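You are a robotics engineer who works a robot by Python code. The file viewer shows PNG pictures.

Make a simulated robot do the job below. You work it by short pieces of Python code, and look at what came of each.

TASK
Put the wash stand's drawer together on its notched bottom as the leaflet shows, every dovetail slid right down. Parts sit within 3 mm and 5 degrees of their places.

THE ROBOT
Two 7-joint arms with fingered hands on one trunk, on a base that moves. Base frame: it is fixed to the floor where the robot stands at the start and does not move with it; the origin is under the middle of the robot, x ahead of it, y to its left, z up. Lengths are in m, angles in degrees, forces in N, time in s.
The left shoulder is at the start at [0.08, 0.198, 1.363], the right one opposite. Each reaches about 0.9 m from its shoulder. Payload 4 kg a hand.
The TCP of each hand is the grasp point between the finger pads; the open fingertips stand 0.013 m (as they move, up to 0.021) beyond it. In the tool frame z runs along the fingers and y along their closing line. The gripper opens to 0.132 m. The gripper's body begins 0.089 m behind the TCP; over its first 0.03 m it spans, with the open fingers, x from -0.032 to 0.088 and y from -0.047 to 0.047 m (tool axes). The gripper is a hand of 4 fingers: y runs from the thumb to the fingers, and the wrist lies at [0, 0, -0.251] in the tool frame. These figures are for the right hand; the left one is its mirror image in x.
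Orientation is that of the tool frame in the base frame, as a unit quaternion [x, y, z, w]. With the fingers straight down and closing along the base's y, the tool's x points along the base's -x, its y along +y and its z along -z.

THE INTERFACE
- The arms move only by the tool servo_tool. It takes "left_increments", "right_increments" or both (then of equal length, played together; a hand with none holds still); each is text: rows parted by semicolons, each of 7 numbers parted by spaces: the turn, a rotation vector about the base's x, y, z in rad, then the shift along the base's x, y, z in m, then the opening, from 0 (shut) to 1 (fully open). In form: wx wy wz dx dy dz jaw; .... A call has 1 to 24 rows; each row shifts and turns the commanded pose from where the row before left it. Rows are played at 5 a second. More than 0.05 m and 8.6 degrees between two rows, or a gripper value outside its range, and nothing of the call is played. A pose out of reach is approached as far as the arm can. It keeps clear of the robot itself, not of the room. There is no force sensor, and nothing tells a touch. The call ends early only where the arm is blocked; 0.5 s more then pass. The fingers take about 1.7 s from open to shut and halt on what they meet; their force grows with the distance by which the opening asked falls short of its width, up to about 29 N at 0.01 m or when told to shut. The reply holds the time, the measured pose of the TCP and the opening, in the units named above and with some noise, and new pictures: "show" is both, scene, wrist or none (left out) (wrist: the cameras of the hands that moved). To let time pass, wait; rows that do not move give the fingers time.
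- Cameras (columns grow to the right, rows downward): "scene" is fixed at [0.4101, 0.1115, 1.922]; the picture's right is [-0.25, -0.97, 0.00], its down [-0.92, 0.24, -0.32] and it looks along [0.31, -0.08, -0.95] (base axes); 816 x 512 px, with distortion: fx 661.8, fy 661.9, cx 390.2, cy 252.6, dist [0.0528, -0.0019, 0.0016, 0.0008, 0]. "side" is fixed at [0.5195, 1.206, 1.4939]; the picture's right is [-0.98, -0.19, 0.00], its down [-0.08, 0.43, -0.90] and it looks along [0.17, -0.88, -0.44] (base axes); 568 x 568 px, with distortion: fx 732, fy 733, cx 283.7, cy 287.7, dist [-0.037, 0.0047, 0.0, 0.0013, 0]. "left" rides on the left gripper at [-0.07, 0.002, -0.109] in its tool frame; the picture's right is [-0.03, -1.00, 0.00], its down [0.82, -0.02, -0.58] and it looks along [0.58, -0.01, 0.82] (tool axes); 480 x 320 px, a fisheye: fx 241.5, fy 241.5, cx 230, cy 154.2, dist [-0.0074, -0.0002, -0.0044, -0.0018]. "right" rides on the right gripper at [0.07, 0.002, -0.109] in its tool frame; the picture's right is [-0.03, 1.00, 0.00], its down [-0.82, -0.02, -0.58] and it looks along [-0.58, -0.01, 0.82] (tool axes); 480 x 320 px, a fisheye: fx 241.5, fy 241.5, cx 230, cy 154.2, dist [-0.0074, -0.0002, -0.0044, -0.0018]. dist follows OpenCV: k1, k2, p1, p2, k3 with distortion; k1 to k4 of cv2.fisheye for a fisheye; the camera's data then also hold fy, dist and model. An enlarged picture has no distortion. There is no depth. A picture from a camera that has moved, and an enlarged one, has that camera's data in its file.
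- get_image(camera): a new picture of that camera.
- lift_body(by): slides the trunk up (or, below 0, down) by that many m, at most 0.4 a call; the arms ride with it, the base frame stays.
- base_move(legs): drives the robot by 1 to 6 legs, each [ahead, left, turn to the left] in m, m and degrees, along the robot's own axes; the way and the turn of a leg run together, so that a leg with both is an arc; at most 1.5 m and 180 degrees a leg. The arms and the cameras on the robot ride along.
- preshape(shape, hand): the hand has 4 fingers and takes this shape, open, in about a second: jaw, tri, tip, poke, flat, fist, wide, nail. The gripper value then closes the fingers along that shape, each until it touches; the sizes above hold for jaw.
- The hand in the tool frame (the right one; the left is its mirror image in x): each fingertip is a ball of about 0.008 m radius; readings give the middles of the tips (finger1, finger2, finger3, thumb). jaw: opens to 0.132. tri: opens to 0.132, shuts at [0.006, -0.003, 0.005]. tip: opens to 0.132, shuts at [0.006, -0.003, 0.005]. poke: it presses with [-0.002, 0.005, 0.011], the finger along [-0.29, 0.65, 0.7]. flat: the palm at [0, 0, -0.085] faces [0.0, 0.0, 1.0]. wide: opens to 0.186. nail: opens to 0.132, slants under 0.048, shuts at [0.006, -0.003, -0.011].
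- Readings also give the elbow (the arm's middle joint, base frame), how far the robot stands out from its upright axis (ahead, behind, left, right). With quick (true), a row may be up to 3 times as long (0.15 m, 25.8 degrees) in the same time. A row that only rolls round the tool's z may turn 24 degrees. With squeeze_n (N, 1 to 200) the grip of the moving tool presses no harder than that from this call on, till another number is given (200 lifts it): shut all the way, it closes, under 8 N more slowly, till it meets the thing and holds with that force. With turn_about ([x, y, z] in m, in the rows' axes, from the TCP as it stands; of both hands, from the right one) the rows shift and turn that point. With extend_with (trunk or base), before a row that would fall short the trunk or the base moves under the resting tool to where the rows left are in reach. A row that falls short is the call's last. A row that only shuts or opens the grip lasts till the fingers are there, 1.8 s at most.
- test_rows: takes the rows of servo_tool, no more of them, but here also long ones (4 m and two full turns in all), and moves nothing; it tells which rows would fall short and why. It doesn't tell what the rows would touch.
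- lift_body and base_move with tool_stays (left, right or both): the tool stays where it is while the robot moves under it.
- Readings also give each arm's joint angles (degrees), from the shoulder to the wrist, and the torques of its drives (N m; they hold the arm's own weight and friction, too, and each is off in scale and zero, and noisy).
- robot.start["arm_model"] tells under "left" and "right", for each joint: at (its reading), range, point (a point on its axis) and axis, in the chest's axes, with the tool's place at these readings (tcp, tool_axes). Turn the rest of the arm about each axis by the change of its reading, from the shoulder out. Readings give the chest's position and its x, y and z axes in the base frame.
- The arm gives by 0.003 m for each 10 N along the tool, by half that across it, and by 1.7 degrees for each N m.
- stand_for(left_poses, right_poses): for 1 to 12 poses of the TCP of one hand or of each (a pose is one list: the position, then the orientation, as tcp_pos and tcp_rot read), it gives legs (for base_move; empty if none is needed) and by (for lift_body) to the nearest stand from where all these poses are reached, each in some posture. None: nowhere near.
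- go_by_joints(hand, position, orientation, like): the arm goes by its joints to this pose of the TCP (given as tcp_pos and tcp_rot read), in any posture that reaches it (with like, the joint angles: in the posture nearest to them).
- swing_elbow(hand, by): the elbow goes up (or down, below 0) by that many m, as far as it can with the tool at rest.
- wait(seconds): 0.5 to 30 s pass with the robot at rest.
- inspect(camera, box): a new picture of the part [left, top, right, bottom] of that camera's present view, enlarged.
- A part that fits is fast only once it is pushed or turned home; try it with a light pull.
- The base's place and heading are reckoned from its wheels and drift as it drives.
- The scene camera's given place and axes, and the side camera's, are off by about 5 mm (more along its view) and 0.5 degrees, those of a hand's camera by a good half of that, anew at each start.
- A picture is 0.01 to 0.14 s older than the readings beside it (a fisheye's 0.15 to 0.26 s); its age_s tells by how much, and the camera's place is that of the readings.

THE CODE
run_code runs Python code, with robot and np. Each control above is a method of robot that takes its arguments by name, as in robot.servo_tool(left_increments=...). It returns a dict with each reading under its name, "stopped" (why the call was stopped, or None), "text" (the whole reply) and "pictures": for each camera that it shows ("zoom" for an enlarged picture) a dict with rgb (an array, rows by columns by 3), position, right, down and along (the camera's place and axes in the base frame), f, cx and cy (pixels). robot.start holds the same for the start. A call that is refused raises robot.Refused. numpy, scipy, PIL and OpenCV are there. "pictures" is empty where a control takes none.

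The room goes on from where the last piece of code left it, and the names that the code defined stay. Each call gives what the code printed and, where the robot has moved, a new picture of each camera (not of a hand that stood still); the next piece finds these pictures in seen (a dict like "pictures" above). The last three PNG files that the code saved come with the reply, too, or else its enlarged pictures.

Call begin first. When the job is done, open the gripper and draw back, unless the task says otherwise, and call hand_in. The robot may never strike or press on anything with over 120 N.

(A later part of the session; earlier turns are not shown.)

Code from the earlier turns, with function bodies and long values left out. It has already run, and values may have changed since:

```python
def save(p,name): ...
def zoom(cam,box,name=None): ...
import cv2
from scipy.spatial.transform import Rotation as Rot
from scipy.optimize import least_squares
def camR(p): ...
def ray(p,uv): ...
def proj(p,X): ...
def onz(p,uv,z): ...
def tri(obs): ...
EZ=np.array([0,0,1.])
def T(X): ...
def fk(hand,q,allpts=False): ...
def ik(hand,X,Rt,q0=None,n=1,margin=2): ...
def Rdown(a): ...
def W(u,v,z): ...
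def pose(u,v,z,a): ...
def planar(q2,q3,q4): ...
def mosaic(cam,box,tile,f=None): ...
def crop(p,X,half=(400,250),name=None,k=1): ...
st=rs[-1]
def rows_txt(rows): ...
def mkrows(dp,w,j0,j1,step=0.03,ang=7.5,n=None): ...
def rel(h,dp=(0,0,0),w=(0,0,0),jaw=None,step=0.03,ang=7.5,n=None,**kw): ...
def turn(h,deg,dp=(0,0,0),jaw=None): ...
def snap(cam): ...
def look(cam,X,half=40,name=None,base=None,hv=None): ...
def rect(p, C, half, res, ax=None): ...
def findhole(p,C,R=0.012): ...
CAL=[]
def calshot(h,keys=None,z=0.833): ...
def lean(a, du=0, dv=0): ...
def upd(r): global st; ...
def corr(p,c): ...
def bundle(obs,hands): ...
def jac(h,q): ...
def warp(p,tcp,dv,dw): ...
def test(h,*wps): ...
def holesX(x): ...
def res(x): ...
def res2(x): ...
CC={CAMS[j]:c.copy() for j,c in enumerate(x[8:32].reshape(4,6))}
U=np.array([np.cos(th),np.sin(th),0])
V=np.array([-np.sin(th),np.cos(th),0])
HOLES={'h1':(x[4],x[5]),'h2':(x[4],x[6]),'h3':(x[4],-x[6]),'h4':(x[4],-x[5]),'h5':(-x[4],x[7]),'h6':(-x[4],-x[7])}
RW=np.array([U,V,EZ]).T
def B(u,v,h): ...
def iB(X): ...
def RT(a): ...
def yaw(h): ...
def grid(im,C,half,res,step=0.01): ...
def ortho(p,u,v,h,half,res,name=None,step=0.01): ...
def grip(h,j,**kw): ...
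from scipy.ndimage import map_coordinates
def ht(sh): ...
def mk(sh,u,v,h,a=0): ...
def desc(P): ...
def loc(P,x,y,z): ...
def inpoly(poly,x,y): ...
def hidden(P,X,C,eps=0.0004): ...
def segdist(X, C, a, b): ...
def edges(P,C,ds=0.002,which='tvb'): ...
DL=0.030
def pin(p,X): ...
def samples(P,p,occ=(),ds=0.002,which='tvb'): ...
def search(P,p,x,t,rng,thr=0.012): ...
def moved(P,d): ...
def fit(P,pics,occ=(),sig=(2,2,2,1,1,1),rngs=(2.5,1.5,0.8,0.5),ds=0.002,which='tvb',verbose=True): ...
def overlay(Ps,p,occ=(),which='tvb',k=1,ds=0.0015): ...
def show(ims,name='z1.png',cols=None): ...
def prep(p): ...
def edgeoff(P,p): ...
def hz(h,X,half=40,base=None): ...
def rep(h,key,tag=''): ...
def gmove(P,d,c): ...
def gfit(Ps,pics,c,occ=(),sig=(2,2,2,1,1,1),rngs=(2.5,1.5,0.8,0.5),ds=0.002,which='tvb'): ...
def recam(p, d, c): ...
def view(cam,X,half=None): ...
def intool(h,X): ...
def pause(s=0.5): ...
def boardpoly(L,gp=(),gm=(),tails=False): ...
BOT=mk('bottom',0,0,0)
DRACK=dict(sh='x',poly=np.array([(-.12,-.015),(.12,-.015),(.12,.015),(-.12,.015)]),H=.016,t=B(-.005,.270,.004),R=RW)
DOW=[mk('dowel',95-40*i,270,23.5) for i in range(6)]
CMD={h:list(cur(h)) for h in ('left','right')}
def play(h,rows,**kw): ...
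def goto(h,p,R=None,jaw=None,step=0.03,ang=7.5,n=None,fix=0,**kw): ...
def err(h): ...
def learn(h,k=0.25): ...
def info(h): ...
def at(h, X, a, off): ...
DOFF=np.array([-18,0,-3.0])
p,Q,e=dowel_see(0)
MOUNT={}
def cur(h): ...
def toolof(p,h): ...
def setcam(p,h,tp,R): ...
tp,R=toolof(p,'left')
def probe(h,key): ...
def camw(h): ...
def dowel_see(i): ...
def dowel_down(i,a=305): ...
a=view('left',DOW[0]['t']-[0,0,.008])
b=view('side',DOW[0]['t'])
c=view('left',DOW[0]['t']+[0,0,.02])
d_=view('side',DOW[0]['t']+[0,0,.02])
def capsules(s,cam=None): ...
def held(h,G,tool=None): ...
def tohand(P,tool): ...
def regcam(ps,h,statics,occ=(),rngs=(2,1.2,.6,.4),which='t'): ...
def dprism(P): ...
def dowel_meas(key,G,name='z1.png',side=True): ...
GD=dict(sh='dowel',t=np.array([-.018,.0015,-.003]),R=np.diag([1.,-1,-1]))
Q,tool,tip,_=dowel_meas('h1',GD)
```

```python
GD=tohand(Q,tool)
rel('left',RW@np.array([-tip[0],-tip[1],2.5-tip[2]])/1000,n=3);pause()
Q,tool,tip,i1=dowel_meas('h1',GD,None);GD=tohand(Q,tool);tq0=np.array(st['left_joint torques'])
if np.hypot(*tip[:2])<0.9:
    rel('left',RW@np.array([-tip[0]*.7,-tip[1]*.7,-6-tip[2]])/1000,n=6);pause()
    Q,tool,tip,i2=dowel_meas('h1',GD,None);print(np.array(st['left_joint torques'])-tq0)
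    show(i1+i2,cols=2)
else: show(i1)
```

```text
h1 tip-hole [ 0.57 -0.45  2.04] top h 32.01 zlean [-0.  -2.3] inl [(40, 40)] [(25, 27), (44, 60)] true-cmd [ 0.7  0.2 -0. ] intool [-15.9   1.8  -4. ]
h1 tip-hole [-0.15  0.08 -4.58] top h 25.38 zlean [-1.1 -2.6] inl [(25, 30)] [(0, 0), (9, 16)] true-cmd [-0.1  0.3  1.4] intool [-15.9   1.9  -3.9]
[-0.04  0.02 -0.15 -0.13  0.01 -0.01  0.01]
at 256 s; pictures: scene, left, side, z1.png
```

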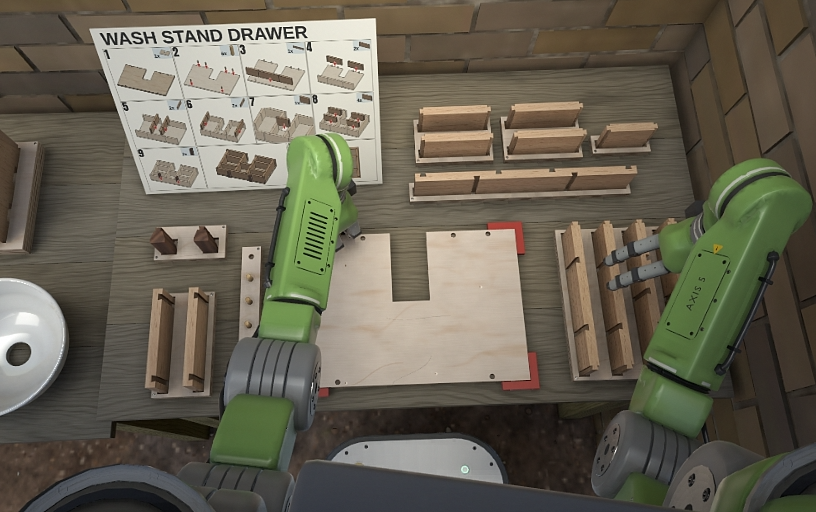

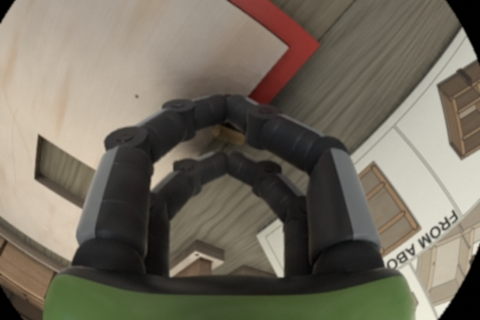

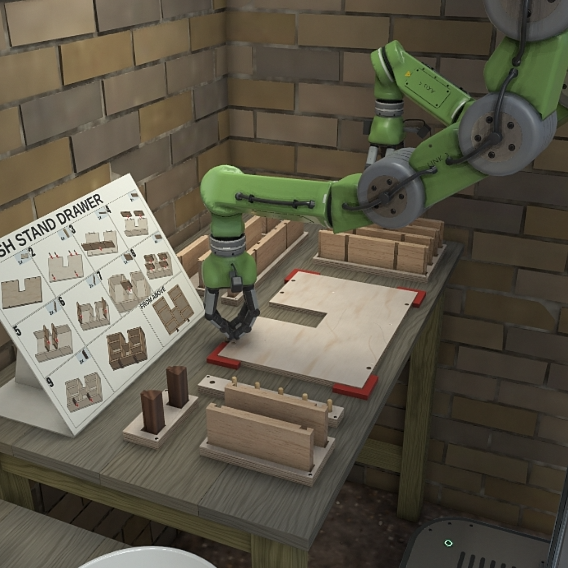

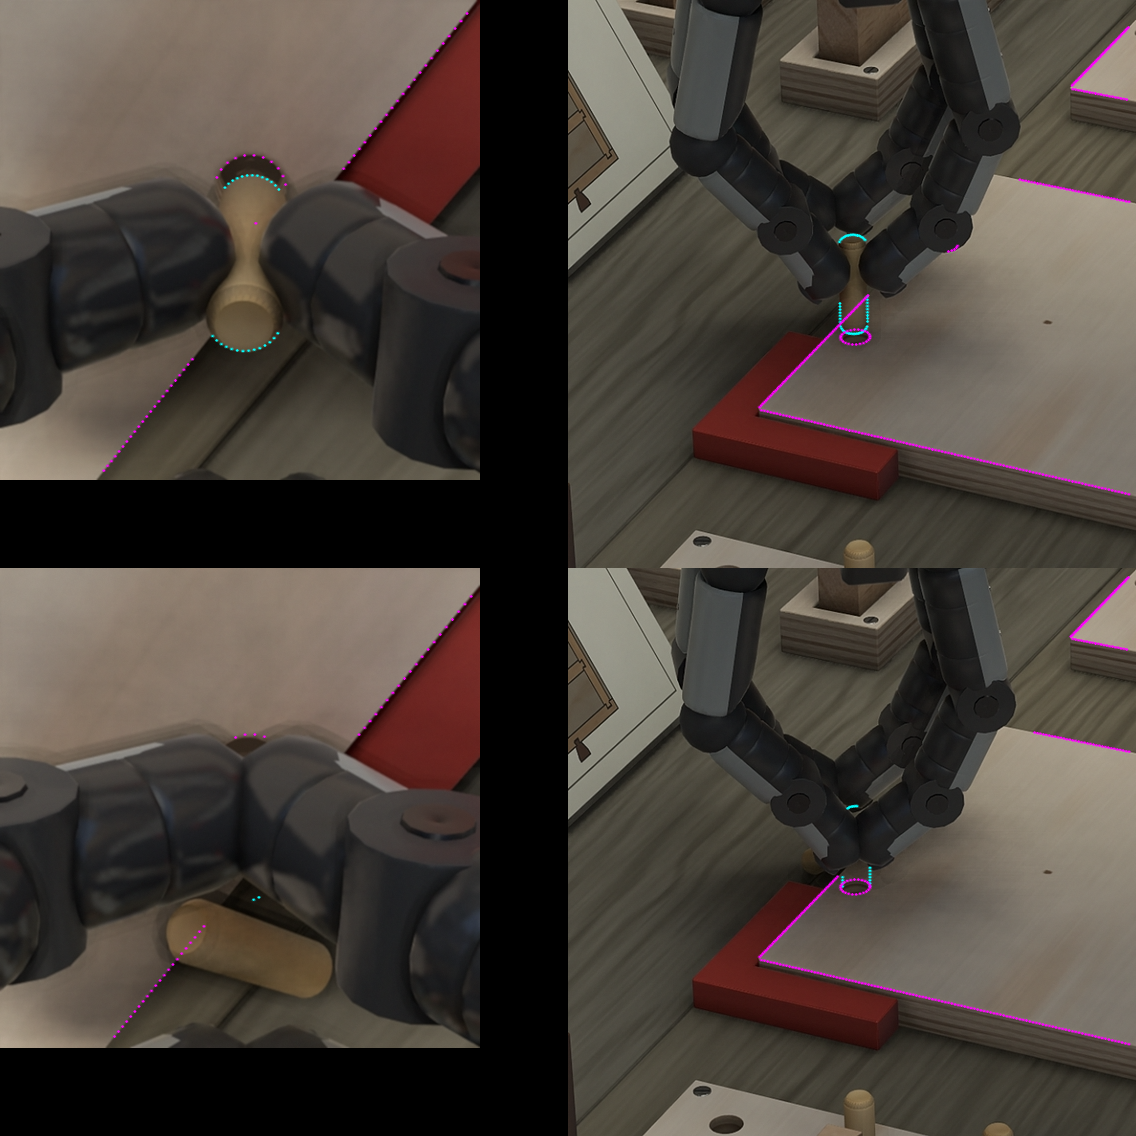

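```python
print(st['left_width'],st['left_fingertips'])
rel('left',EZ*.05,step=.015);grip('left',.3);goto('left',B(.11,.14,.07),RT(0));pause()
a=view('left',B(.14,.125,-.005),50);b=view('side',B(.14,.125,-.005));show([a['rgb'],b['rgb']])
```

```text
0.0 [[-0.018, 0.0072, 0.003], [0.0176, 0.0052, 0.0035], [0.0177, -0.0048, 0.0039], [-0.0184, -0.0046, 0.0044]]
at 261 s; pictures: scene, left, side, z1.png
```

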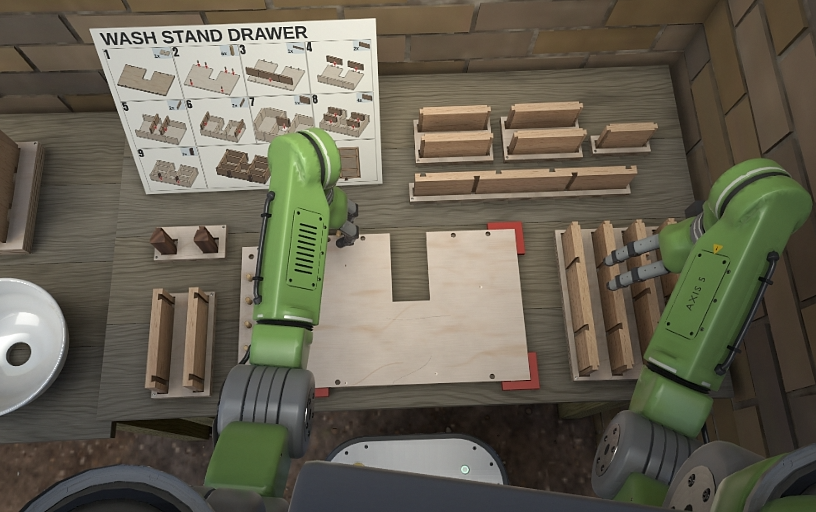

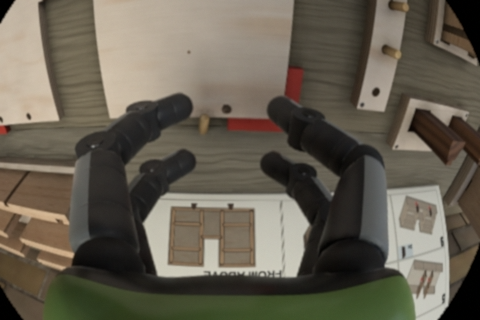

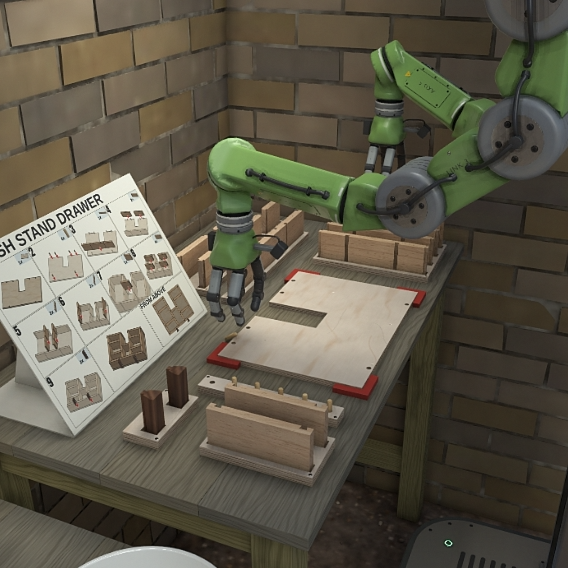

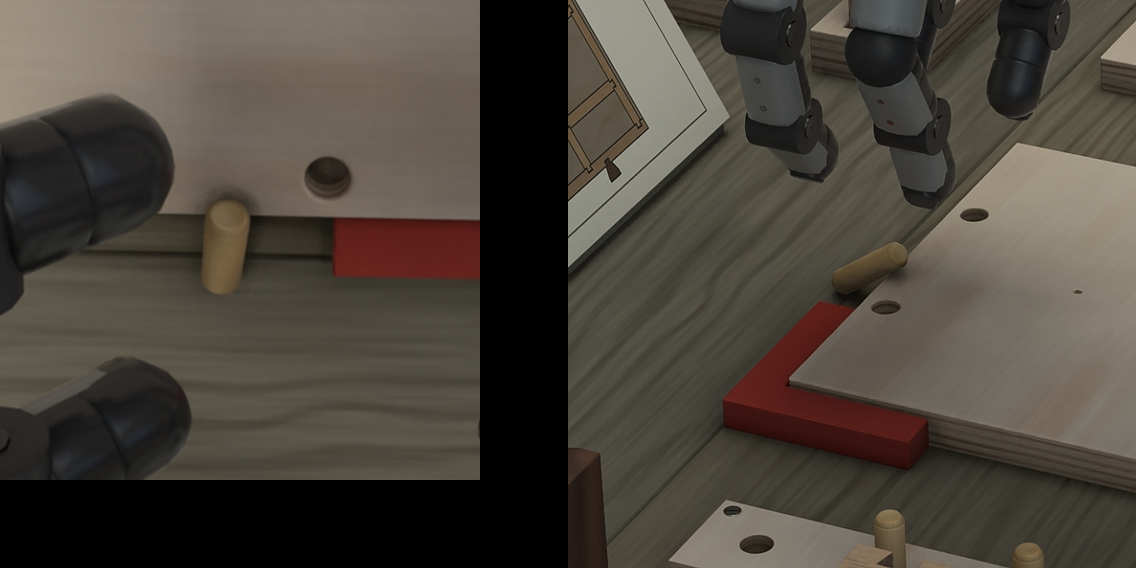

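```python
goto('left',B(.03,.10,.05),RT(0));grip('left',.15);pause(1)
def tipfit(h):
    tp,R=cur(h);out=[];ims=[]
    for xs in (-.018,.018):
        p=view(h,tp+R@np.array([xs,0,.005]),42);p=setcam(p,h,np.zeros(3),np.eye(3));p.pop('g',None);prep(p);im=p['rgb'].copy()
        for tx,ty,tz in st[h+'_fingertips']:
            if tx*xs<0: continue
            c=np.array([xs,ty,.005]);uv,z=pin(p,c[None]);uv=uv[0];r0=.0085*p['f']/z[0]
            k2=pin(p,(c+[0,np.sign(ty)*.01,-.011])[None])[0][0];a0=np.arctan2(*(uv-k2)[::-1]);an=a0+np.linspace(-1.25,1.25,41)
            rr=np.arange(r0*.6,r0*1.4,.5);g=p['g'].mean(2)
            pr=map_coordinates(g,[uv[1]+np.outer(np.sin(an),rr),uv[0]+np.outer(np.cos(an),rr)],order=1);e=rr[np.gradient(pr,axis=1).argmax(1)]
            px=np.c_[uv[0]+np.cos(an)*e,uv[1]+np.sin(an)*e];ds=np.array([ray(p,q)[1] for q in px]);C=p['position']
            f=least_squares(lambda x:np.linalg.norm(np.cross(np.r_[x[:2],.005]-C,ds),axis=1)-x[2],[xs,ty,.008],loss='soft_l1',f_scale=1e-4,x_scale=1e-3)
            print(h,(tx,ty,tz),'->',np.round(f.x*1000,2),round(np.std(f.fun)*1000,2))
            for q in px: cv2.circle(im,(int(q[0]),int(q[1])),1,(0,255,255),-1)
        ims.append(im)
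    return ims
show(tipfit('left'))
```

```text
left (-0.0175, 0.0184, 0.0048) -> [-19.13  17.3    7.61] 0.22
left (-0.0181, -0.0169, 0.0063) -> [-18.82 -17.54   7.98] 0.07
left (0.0184, 0.0172, 0.0054) -> [17.74 18.14  8.33] 0.12
left (0.0181, -0.0174, 0.0048) -> [ 17.84 -18.14   8.36] 0.13
at 265 s; pictures: scene, left, side, z1.png
```

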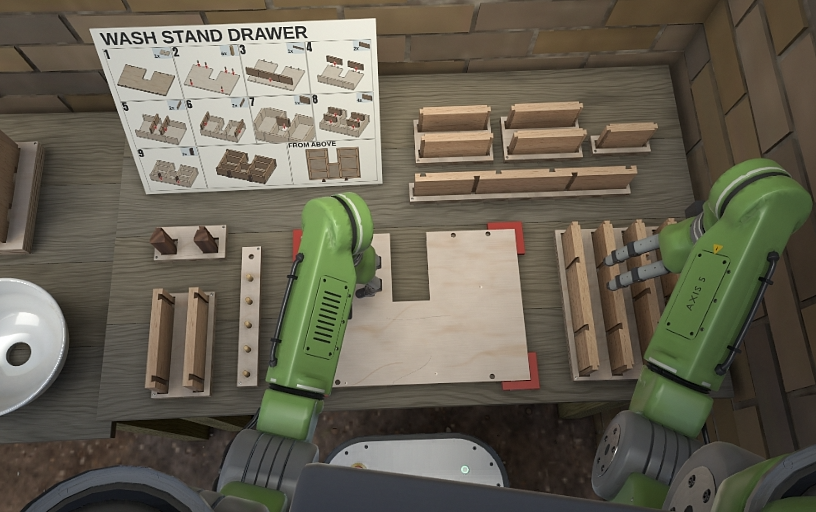

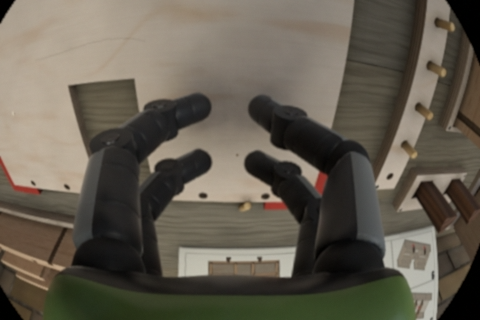

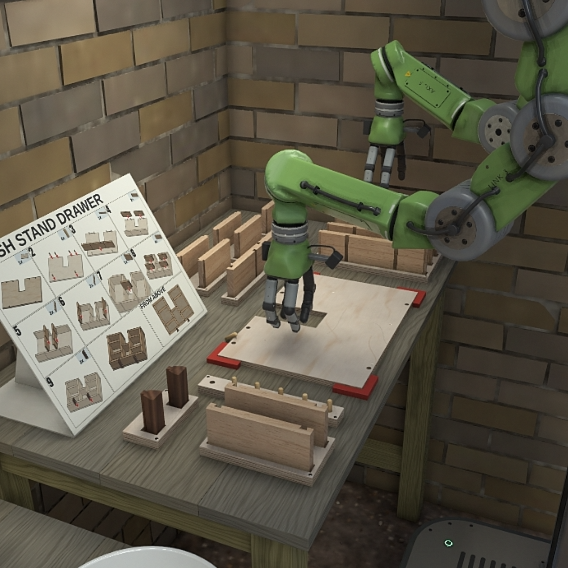

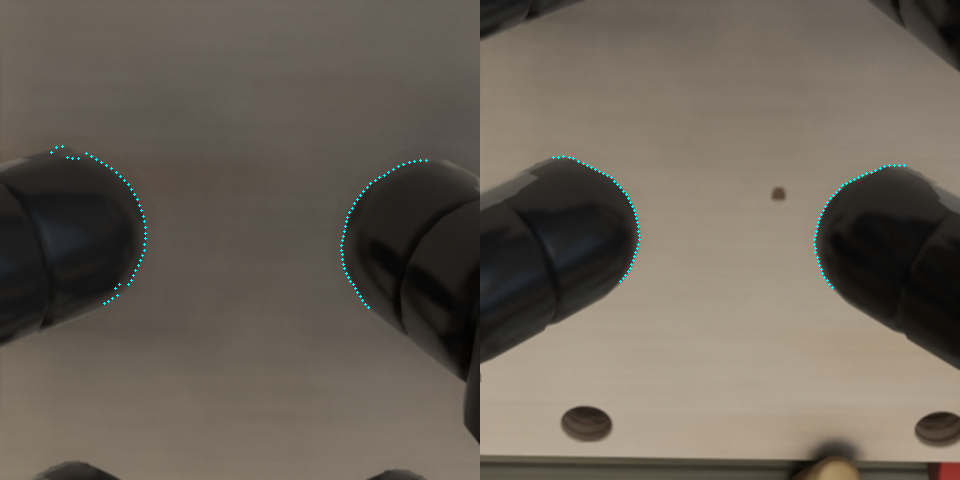

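```python
X1,e1=tri([(a,(229,213)),(b,(898-568,251))]);X2,e2=tri([(a,(221,283)),(b,(841-568,285))]);print(iB(X1)*1000,iB(X2)*1000,e1,e2,np.linalg.norm(X1-X2))
def axR(z):
    z=z/np.linalg.norm(z);x=np.cross(V,z);x/=np.linalg.norm(x);return np.array([x,np.cross(z,x),z]).T
zz=(X1-X2)/np.linalg.norm(X1-X2);LD=dict(sh='dowel',t=(X1+X2)/2+zz*.015,R=axR(zz))
LD1=fit(LD,[a,b],sig=(2,2,2,5,5,5),ds=.0007)
pause(5)
b2=view('side',B(.14,.125,-.005));c2=view('scene',B(.14,.125,-.005))
LD2=fit(LD1,[b2,c2],sig=(2,2,2,5,5,5),ds=.0007)
print(iB(loc(LD2,0,0,-30))*1000,LD2['R'][:,2]@RW)
show([overlay([LD1],b),overlay([LD1],b2),overlay([LD2],c2)[:,200:650]])
```

```text
[126.9587 120.2864   7.8098] [150.1745 116.127  -10.4506] [0.0003 0.0003] [0.0011 0.0011] 0.029828113162860912
dowel top uvh [126.8  120.01   7.25] yaw -4.69 zlean(u,v) -45.23 7.42 | sd [0.12 0.09 0.1 ] [3.36 0.61 2.6 ] | in ['93/103', '80/108']
dowel top uvh [126.78 120.18   7.28] yaw -4.71 zlean(u,v) -44.68 9.56 | sd [0.79 1.53 0.98] [3.93 0.79 3.03] | in ['99/107']
[150.1746 115.1762 -10.8245] [-0.7798  0.1669  0.6034]
at 270 s; pictures: scene, side, z1.png
```

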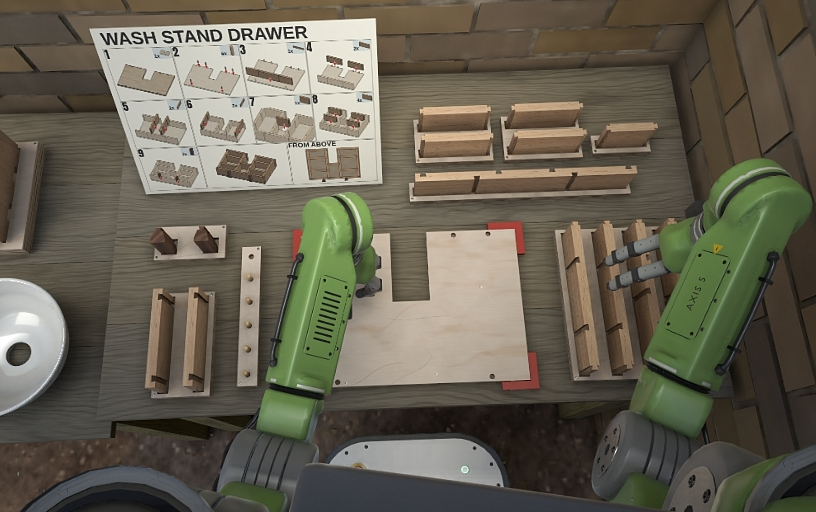

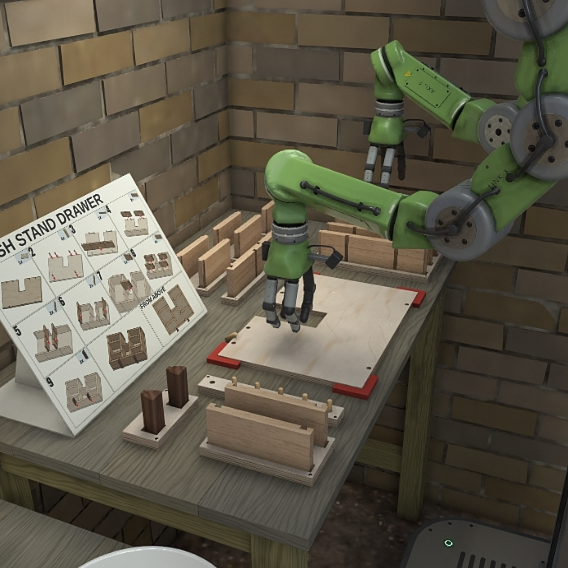

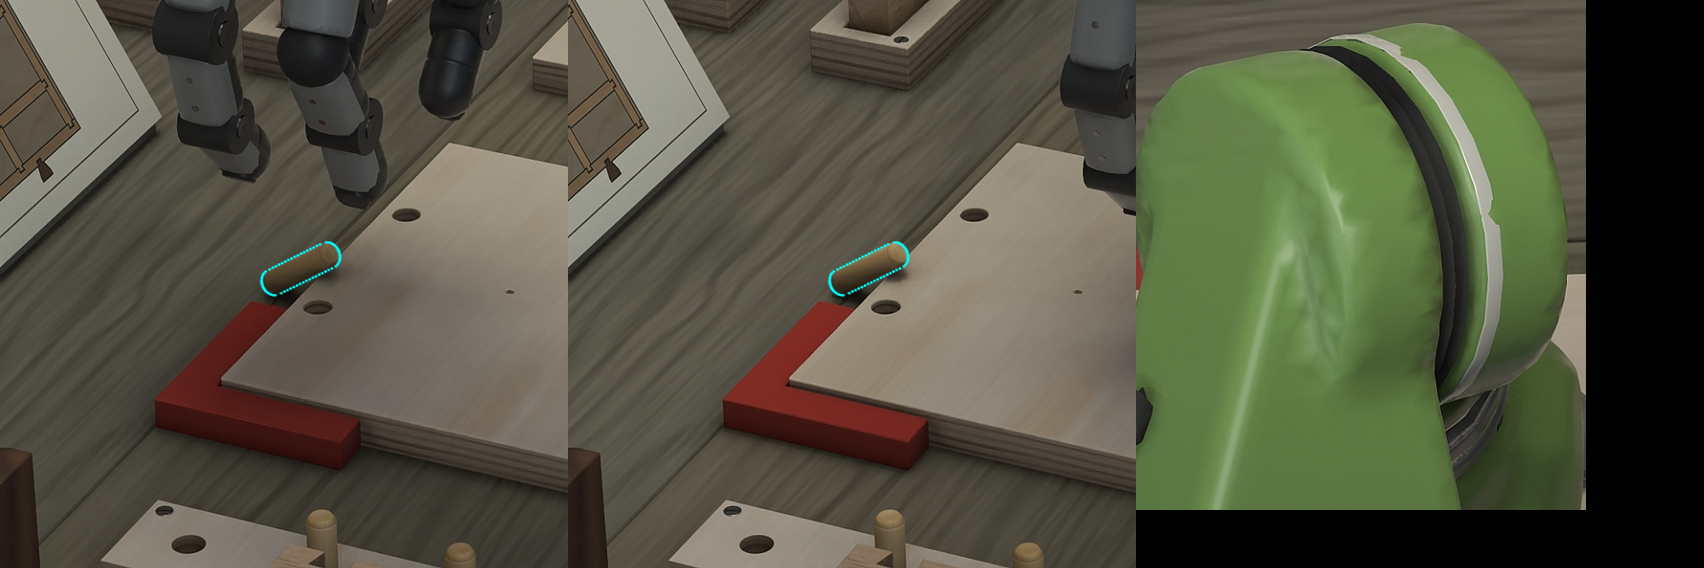

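```python
DOFF=np.array([-18.9,0,-4.0])
grip('left',.2);goto('left',B(.05,.22,.06),RT(305))
def dowel_down(i,a=305):
    D=DOW[i];goto('left',*at('left',D['t']+[0,0,.035],a,DOFF));pause();learn('left',.15)
    goto('left',*at('left',D['t'],a,DOFF),step=0.008);pause();learn('left',.15);info('left')
    for k in range(6):
        p,Q,e=dowel_see(i);d=e-DOFF;d[2]=0
        if abs(d[0])<.35 and abs(d[1])<.7: break
        rel('left',CMD['left'][1]@d/1000*.8);pause()
    return p,Q,e
dowel_down(1)
grip('left',0.0,squeeze_n=6);pause();print(st['left_width'],st['left_fingertips'])
p,Q,e=dowel_see(1)
rel('left',EZ*.032,step=.008);pause();print(st['left_width'],st['left_fingertips'])
GD=dict(sh='dowel',t=e/1000,R=np.diag([1.,-1,-1]))
goto('left',*at('left',B(*HOLES['h5'],.06),305,GD['t']*1000));goto('left',*at('left',B(*HOLES['h5'],.035),305,GD['t']*1000),step=.006);pause();info('left')
Q,tool,tip,i1=dowel_meas('h5',GD,None);show([p['rgb']]+i1)
```

```text
left uvh [ 66.7 254.8  21.9] yaw 304.73 lean 0.04 0.11 err [0.7 0.2 2. ] [ 0.09 -0.04 -0.23] w 0.0261 q [9.0, -11.4, 44.6, 55.4, 145.7, 107.5, -8.6] chest 1.4335
dowel top in tool [-19.0173   0.6097  -2.744 ] [(41, 52)]
0.0013 [[-0.018, 0.0092, 0.0057], [0.018, 0.0047, 0.0051], [0.0172, -0.006, 0.0051], [-0.0181, -0.0108, 0.0043]]
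dowel top in tool [-18.4941  -0.5527  -2.7943] [(7, 7)]
0.0012 [[-0.018, 0.0092, 0.0057], [0.018, 0.0047, 0.0051], [0.0172, -0.006, 0.0051], [-0.0181, -0.0108, 0.0043]]
left uvh [-112.   111.1   33.1] yaw 304.57 lean -0.06 0.15 err [0.3 1.5 0.9] [ 0.15  0.07 -0.43] w 0.002 q [-21.2, -45.9, 47.8, 88.9, 144.1, 110.5, 20.0] chest 1.4322
h5 tip-hole [0.79 2.47 7.74] top h 37.70 zlean [-2.8 -1. ] inl [(26, 26)] [(31, 34), (49, 65)] true-cmd [0.4 2.  1.5] intool [-19.1   0.4  -4. ]
at 283 s; pictures: scene, left, side, z1.png
```

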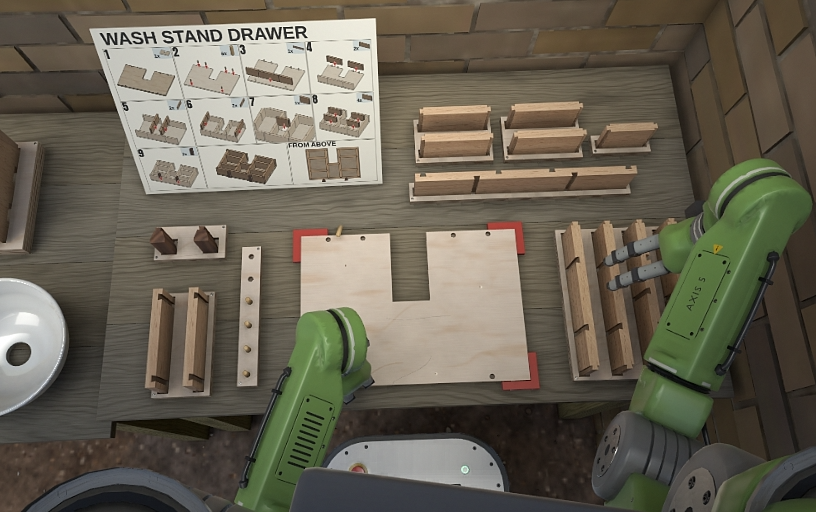

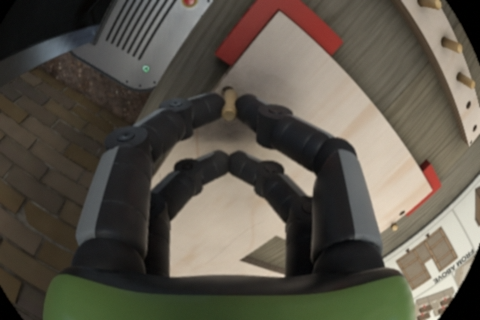

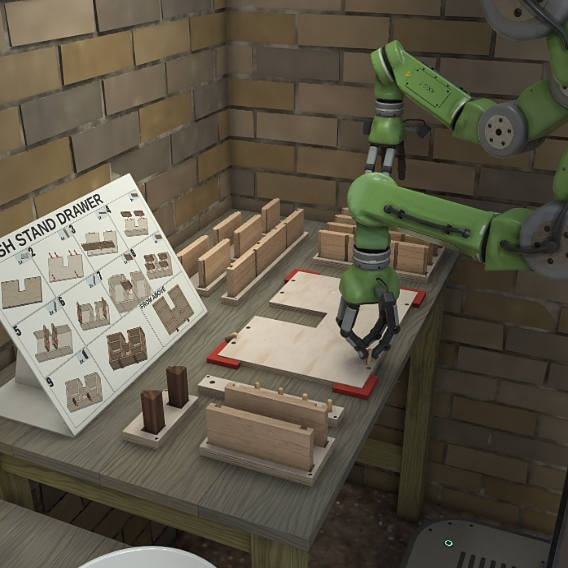

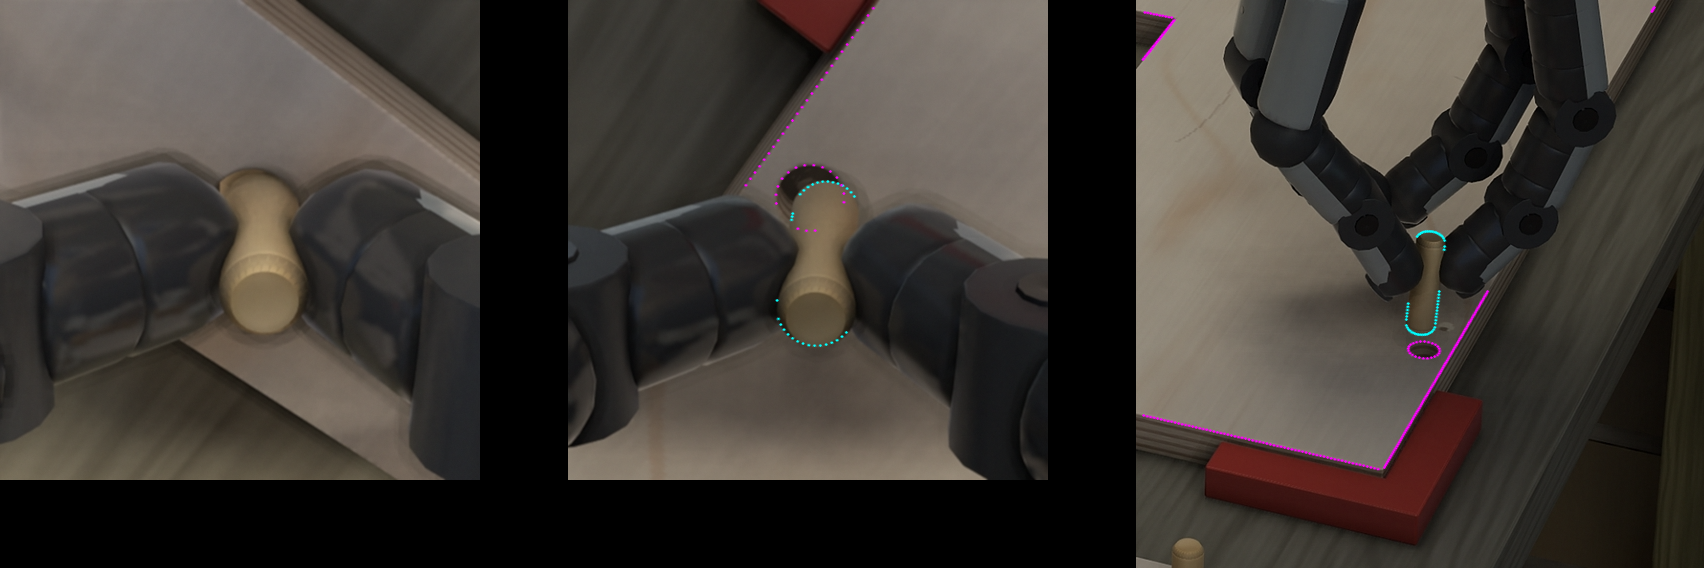

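```python
def dowel_fix(Q,tool,tip,hgoal,k=1.0,kr=1.0,n=3):
    z=Q['R'][:,2];w=np.cross(z,EZ)*kr;tp=loc(Q,0,0,-30);Rw=Rot.from_rotvec(w).as_matrix()
    dp=(Rw@(tool[0]-tp)+tp-tool[0])+RW@np.array([-tip[0]*k,-tip[1]*k,hgoal-tip[2]])/1000
    rel('left',dp,w,n=n);pause()
GD=tohand(Q,tool);dowel_fix(Q,tool,tip,3.0,n=4)
for k in range(4):
    Q,tool,tip,i1=dowel_meas('h5',GD,None);GD=tohand(Q,tool)
    if np.hypot(*tip[:2])<.35: break
    dowel_fix(Q,tool,tip,2.5,k=.8,kr=0)
ims=list(i1);tq0=np.array(st['left_joint torques'])
for k in range(3):
    rel('left',-EZ*.0016,n=2);pause();Q,tool,tip,i1=dowel_meas('h5',GD,None);GD=tohand(Q,tool);print(np.array(st['left_joint torques'])-tq0);ims+=i1
show([cv2.resize(i[140:400,130:390],(450,450)) for i in ims[0::2]]+[cv2.resize(i[200:400,184:384],(450,450)) for i in ims[1::2]],cols=4)
```

```text
h5 tip-hole [ 0.96 -1.13  2.93] top h 32.93 zlean [-0.8  0.2] inl [(31, 31)] [(30, 32), (43, 65)] true-cmd [1.4 0.5 0.5] intool [-19.7   0.5  -4.9]
h5 tip-hole [-0.59 -0.88  2.47] top h 32.46 zlean [-0.4  1.1] inl [(18, 26)] [(25, 31), (21, 39)] true-cmd [0.4 0.2 1.7] intool [-19.6   0.   -3.7]
h5 tip-hole [-0.86 -0.57  1.56] top h 31.51 zlean [1.1 3.2] inl [(21, 21)] [(17, 21), (48, 61)] true-cmd [-0.3  0.2  1.9] intool [-19.7  -1.   -2.6]
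h5 tip-hole [ 0.1  -1.24  1.51] top h 31.40 zlean [2.9 4. ] inl [(22, 30)] [(18, 20), (42, 58)] true-cmd [-0.1 -0.5  1.9] intool [-19.1  -1.9  -1.5]
h5 tip-hole [0.7  1.5  0.01] top h 29.99 zlean [2.1 1.1] inl [(23, 23)] [(24, 24), (26, 55)] true-cmd [0.7 1.3 1.3] intool [-18.1  -0.6  -1.3]
[ 0.   -0.06  0.05 -0.11  0.01  0.    0.  ]
h5 tip-hole [ 1.31  1.26 -0.52] top h 29.46 zlean [0.6 2.2] inl [(18, 19)] [(18, 22), (37, 59)] true-cmd [1.1 1.2 1.5] intool [-18.8  -0.3  -2.1]
[ 0.01 -0.08 -0.24 -0.28 -0.04  0.    0.  ]
h5 tip-hole [ 1.23  0.75 -0.87] top h 29.12 zlean [-1.2  1. ] inl [(18, 18)] [(23, 25), (31, 50)] true-cmd [0.2 0.3 2.6] intool [-18.7  -0.1  -2.3]
[-0.11 -0.91 -1.72 -1.02  0.11  0.13  0.01]
at 294 s; pictures: scene, left, side, z1.png
```

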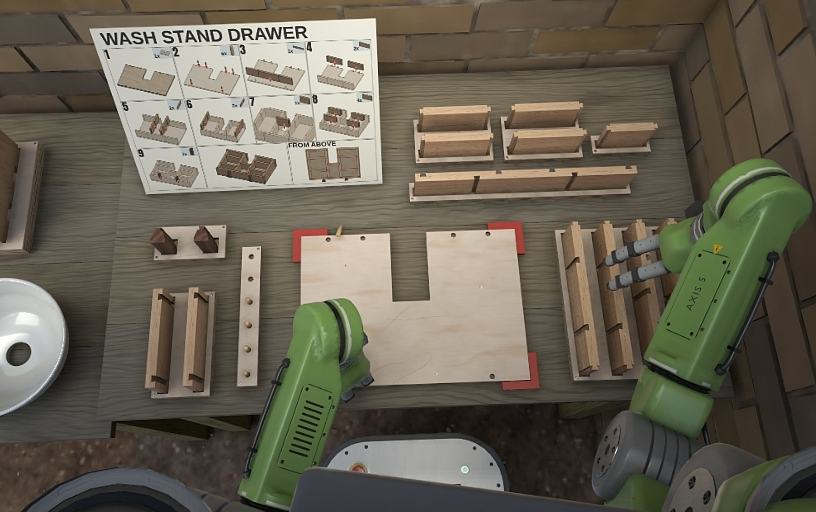

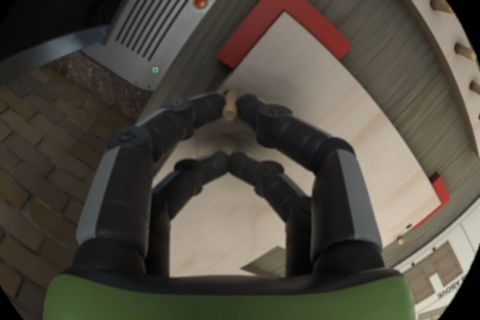

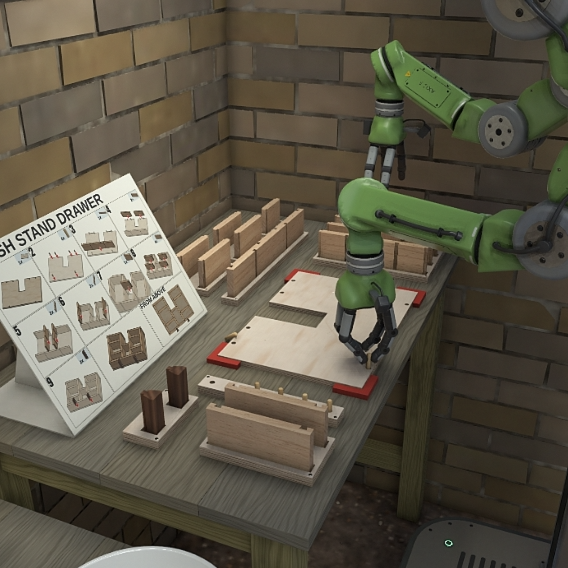

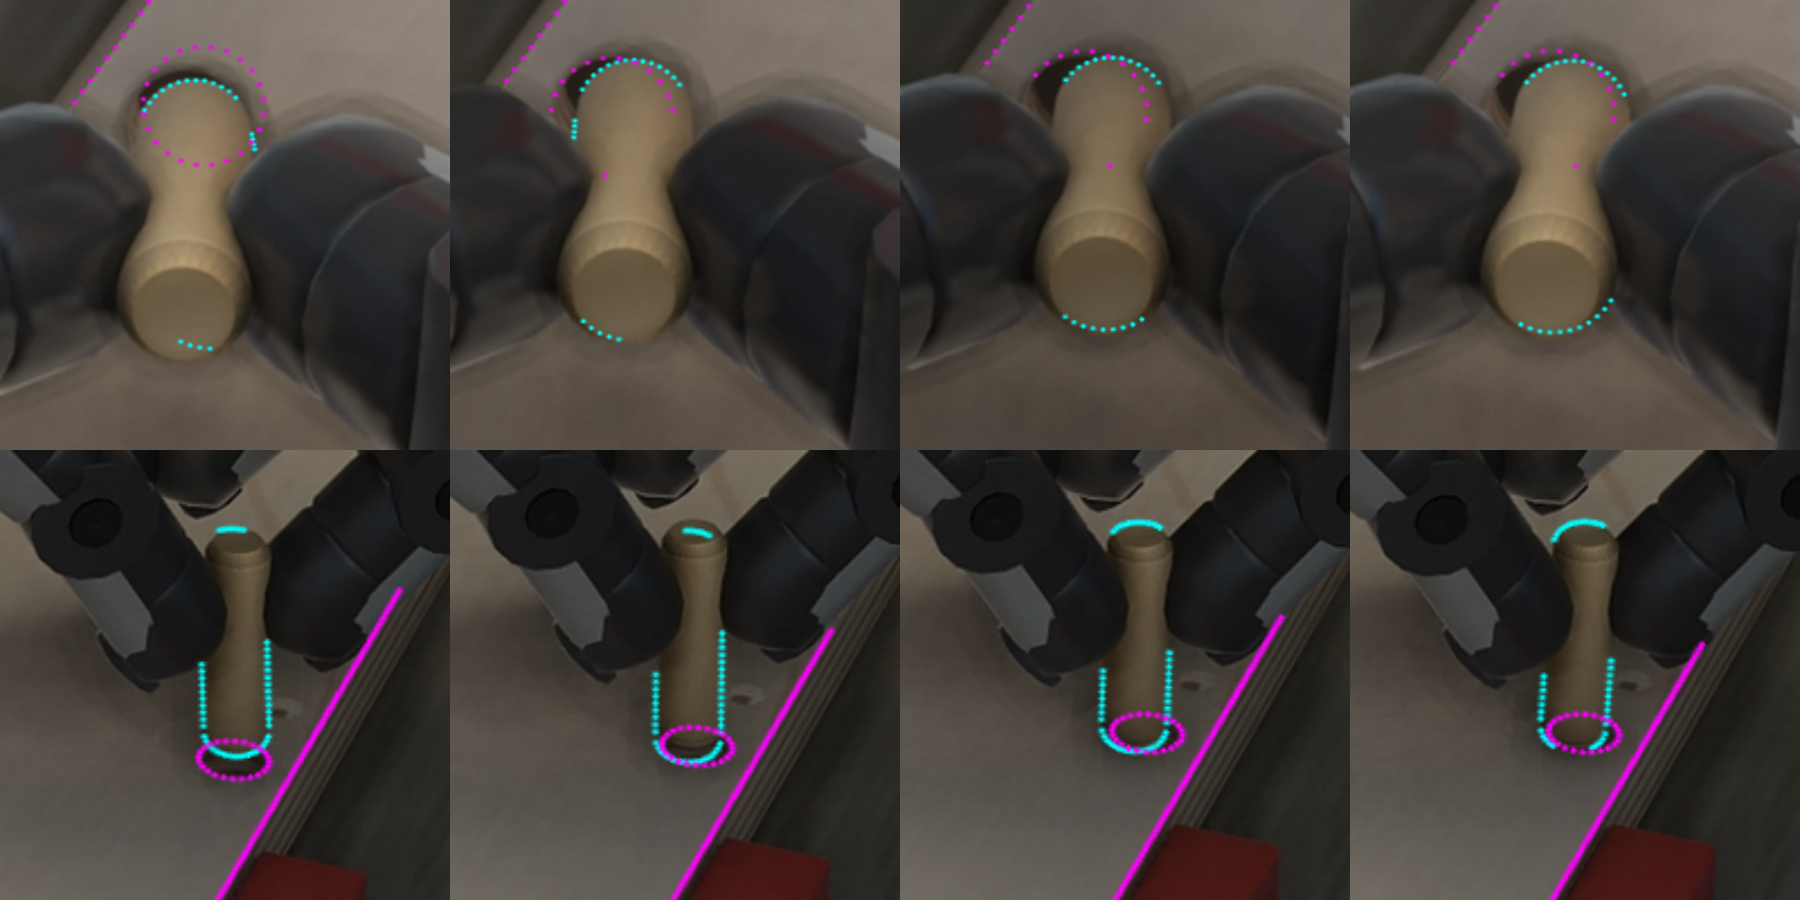

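```python
rel('left',EZ*.016,n=3);pause()
src3=r'''
def gradimg(p):
    if 'gx' not in p or p['gx'].shape!=p['g'].shape:
        g=cv2.GaussianBlur(p['g'],(0,0),0.7);p['gx']=cv2.Sobel(g,cv2.CV_32F,1,0,ksize=3)/8;p['gy']=cv2.Sobel(g,cv2.CV_32F,0,1,ksize=3)/8
def coarse(p,X,Tn,rng,cap=0.10):
    # best common picture shift for edge points X with tangents Tn
    gradimg(p);uv,z=pin(p,X);tv=pin(p,X+0.001*Tn)[0]-uv;tv/=np.linalg.norm(tv,axis=1)[:,None];nv=np.c_[-tv[:,1],tv[:,0]]
    ang=np.arctan2(nv[:,1],nv[:,0])%np.pi;dd=np.abs((ang[:,None]-ang[None]+np.pi/2)%np.pi-np.pi/2);w=1/np.sqrt((dd<0.3).sum(1))
    R_=int(np.ceil(rng*p['f']/np.median(z)));s=np.arange(-R_,R_+1);H,Wd=p['g'].shape[:2];S=np.zeros((len(s),len(s)))
    for (u,v),n_,ww in zip(np.round(uv).astype(int),nv,w):
        ys=np.clip(v+s,0,H-1);xs=np.clip(u+s,0,Wd-1);ix=np.ix_(ys,xs)
        S+=ww*np.sqrt(np.minimum(np.linalg.norm(p['gx'][ix]*n_[0]+p['gy'][ix]*n_[1],axis=2)/1.732,cap))
    S=S/w.sum()*(1-0.10*(s[:,None]**2+s[None]**2)/R_**2);i,j=np.unravel_index(S.argmax(),S.shape);return np.array([s[j],s[i]],float)
def search(P,p,x,t,rng,thr=0.012,shift=None):
    X=P['t']+x@P['R'].T;uv,z=pin(p,X);tv=pin(p,X+0.001*t@P['R'].T)[0]-uv;ln=np.linalg.norm(tv,axis=1);tv/=ln[:,None];nv=np.c_[-tv[:,1],tv[:,0]]
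    if shift is not None: uv=uv+shift
    sc=p['f']/z;R_=int(np.ceil(max(rng*sc.max(),2.5)))+3;s=np.arange(-R_,R_+.01,0.5);tt=np.array([-1,-.5,0,.5,1])[None]*np.clip(ln*(0.7 if P['sh'] not in('dowel','bottom') else .3),1,4)[:,None]
    q=uv[:,None,None,:]+s[None,:,None,None]*nv[:,None,None,:]+tt[:,None,:,None]*tv[:,None,None,:]
    pr=np.stack([map_coordinates(p['g'][...,c],[q[...,1],q[...,0]],order=1,mode='nearest').mean(2) for c in range(3)],-1)
    g=np.linalg.norm(pr[:,2:]-pr[:,:-2],axis=2)/np.sqrt(3);s=s[1:-1]
    pk=np.zeros_like(g,bool);pk[:,1:-1]=(g[:,1:-1]>=g[:,:-2])&(g[:,1:-1]>g[:,2:])
    lim=np.maximum(rng*sc,2.5)[:,None];score=np.where(pk&(abs(s)[None]<=lim)&(g>thr),np.minimum(g,0.25)*np.exp(-0.5*(s[None]/lim*1.2)**2),0)
    k=score.argmax(1);i=np.arange(len(k));ok=score[i,k]>0;k=np.clip(k,1,len(s)-2)
    a,b,c=g[i,k-1],g[i,k],g[i,k+1];off=s[k]+0.5*np.clip(0.5*(a-c)/np.minimum(a-2*b+c,-1e-9),-1,1)
    return uv+off[:,None]*nv,nv,sc,ok,np.clip(b/0.05,0.2,1)
def gfit(Ps,pics,c,occ=(),sig=(2,2,2,1,1,1),rngs=(1,.7,.5,.4),ds=0.002,which='tvb',crs=3.0):
    sg=np.r_[np.array(sig[:3])/1000,np.radians(sig[3:])];d=np.zeros(6);pics=[prep(p) for p in pics];occ=[Q for Q in occ if not any(Q is P for P in Ps)]
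    for ii,rng in enumerate(rngs):
        Qs=[gmove(P,d,c) for P in Ps];M=[]
        for p in pics:
            S=[(P,Q)+samples(Q,p,occ+Qs,ds if P['sh']!='dowel' else 0.0007,P.get('which',which)) for P,Q in zip(Ps,Qs)];S=[s for s in S if len(s[2])>1]
            if not S: continue
            sh=coarse(p,np.vstack([Q['t']+x@Q['R'].T for P,Q,x,t in S]),np.vstack([t@Q['R'].T for P,Q,x,t in S]),crs/1000) if (ii==0 and crs) else None
            for P,Q,x,t in S:
                m,nv,sc,ok,w=search(Q,p,x,t,rng/1000,shift=sh)
                if ok.any(): M.append((p,P['t']+x[ok]@P['R'].T,m[ok],nv[ok],sc[ok],w[ok],len(x)))
        if not M: return d,np.diag(sg**2),[]
        def rs(d):
            Rw=Rot.from_rotvec(RW@d[3:6]).as_matrix();return [((pin(p,c+RW@d[:3]+(X-c)@Rw.T)[0]-m)*nv).sum(1)/sc*1000 for p,X,m,nv,sc,w,_ in M]
        wv=np.concatenate([m_[5] for m_ in M])
        for cs in ([3,1,.5,.3,.25,.25] if ii==0 else [max(rng*0.25,0.12)]*5):
            r0=np.concatenate(rs(d));J=np.array([(np.concatenate(rs(d+np.eye(6)[k]*1e-5))-r0)/1e-5 for k in range(6)]).T
            w=wv/(1+(r0/cs)**2)/0.3**2;A=J.T@(J*w[:,None])+np.diag(1/sg**2);d=d-np.linalg.solve(A,J.T@(w*r0)+d/sg**2)
    return d,np.linalg.inv(A),['%d/%d'%((abs(r_)<0.2).sum(),m_[6]) for m_,r_ in zip(M,rs(d))]
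def fit(P,pics,occ=(),sig=(2,2,2,1,1,1),rngs=(1,.7,.5,.4),ds=0.002,which='tvb',verbose=True,crs=3.0,c=None):
    c=P['t'] if c is None else c
    d,cov,inl=gfit([P],pics,c,occ,sig,rngs,ds,which,crs);Q=gmove(P,d,c);Q['inl']=inl;Q['cov']=cov;sd=np.sqrt(np.diag(cov));Q.pop('M',None)
    if verbose: print(P['sh'],desc(Q),'| sd',np.round(sd[:3]*1000,2),np.round(np.degrees(sd[3:]),2),'| in',inl)
    return Q
def regcam(ps,h,statics,occ=(),which='t',crs=3.0):
    tp,R=toolof(ps[0],h);c=tp-0.1*R[:,2]
    d,cov,inl=gfit(statics,ps,c,occ=occ,sig=(.7,.7,.7,.15,.15,.15),which=which,ds=0.0015,crs=crs)
    return [recam(p,d,c) for p in ps],d,inl
def crop(p,X,half=(400,250),name=None,k=1):
    u,v=proj(p,X)[0];l=int(u-half[0]);t=int(v-half[1]);M=np.array([[k,0,-k*l],[0,k,-k*t]],float)
    q={kk:vv for kk,vv in p.items() if kk not in('g','gx','gy')};q.update(rgb=cv2.warpAffine(p['rgb'],M,(int(2*half[0]*k),int(2*half[1]*k)),flags=cv2.INTER_CUBIC),f=p['f']*k,cx=(p['cx']-l)*k,cy=(p['cy']-t)*k)
    if name: save(q,name)
    return q
'''
open('vis3.py','w').write(src3);exec(src3)
def dowel_meas(key,G,fitd=True,side=True,static=None,Hc=None):
    Hc=B(*HOLES[key],0) if Hc is None else Hc;P=held('left',G);static=static or [BOT]
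    p=view('left',(Hc+P['t'])/2,45);P=held('left',G,toolof(p,'left'))
    (p,),d,inl=regcam([p],'left',static,occ=[dprism(P)]);tool=toolof(p,'left');Q=held('left',G,tool)
    pics=[p]+([view('side',Q['t']-[0,0,.015])] if side else [])
    if fitd: Q=fit(Q,pics,occ=static,sig=(1,1,1,3,3,.01),verbose=False,crs=1.5,c=loc(Q,0,0,-9))
    tip=(loc(Q,0,0,-DL*1000)-Hc)@RW*1000;z=Q['R'][:,2]@RW
    print(key,'tip-hole',np.round(tip,2),'zlean',np.round(np.degrees(z[:2]),1),'inl',inl,Q.get('inl') if fitd else '','true-cmd',np.round((tool[0]-CMD['left'][0])@RW*1000,1),'intool',np.round((Q['t']-tool[0])@tool[1]*1000,1))
    ims=[overlay([Q]+static,crop(x,loc(Q,0,0,-17),(hw,hw),k=200/hw),which='t',ds=.001) for x,hw in zip(pics,(140,100))]
    return Q,tool,tip,ims
Q,tool,tip,i1=dowel_meas('h5',GD);GD=tohand(Q,tool)
Q,tool,tip,i2=dowel_meas('h5',GD);GD=tohand(Q,tool);show(i1+i2)
```

```text
h5 tip-hole [-0.3   1.83 13.98] zlean [1.1 1.2] inl ['34/35'] ['23/28', '59/63'] true-cmd [-0.1  1.1  0.9] intool [-19.   -0.3  -2.8]
h5 tip-hole [-0.37  1.82 14.04] zlean [1.6 1.5] inl ['34/34'] ['26/29', '58/63'] true-cmd [-0.1  1.1  0.9] intool [-19.   -0.5  -2.9]
at 296 s; pictures: scene, left, side, z1.png
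```

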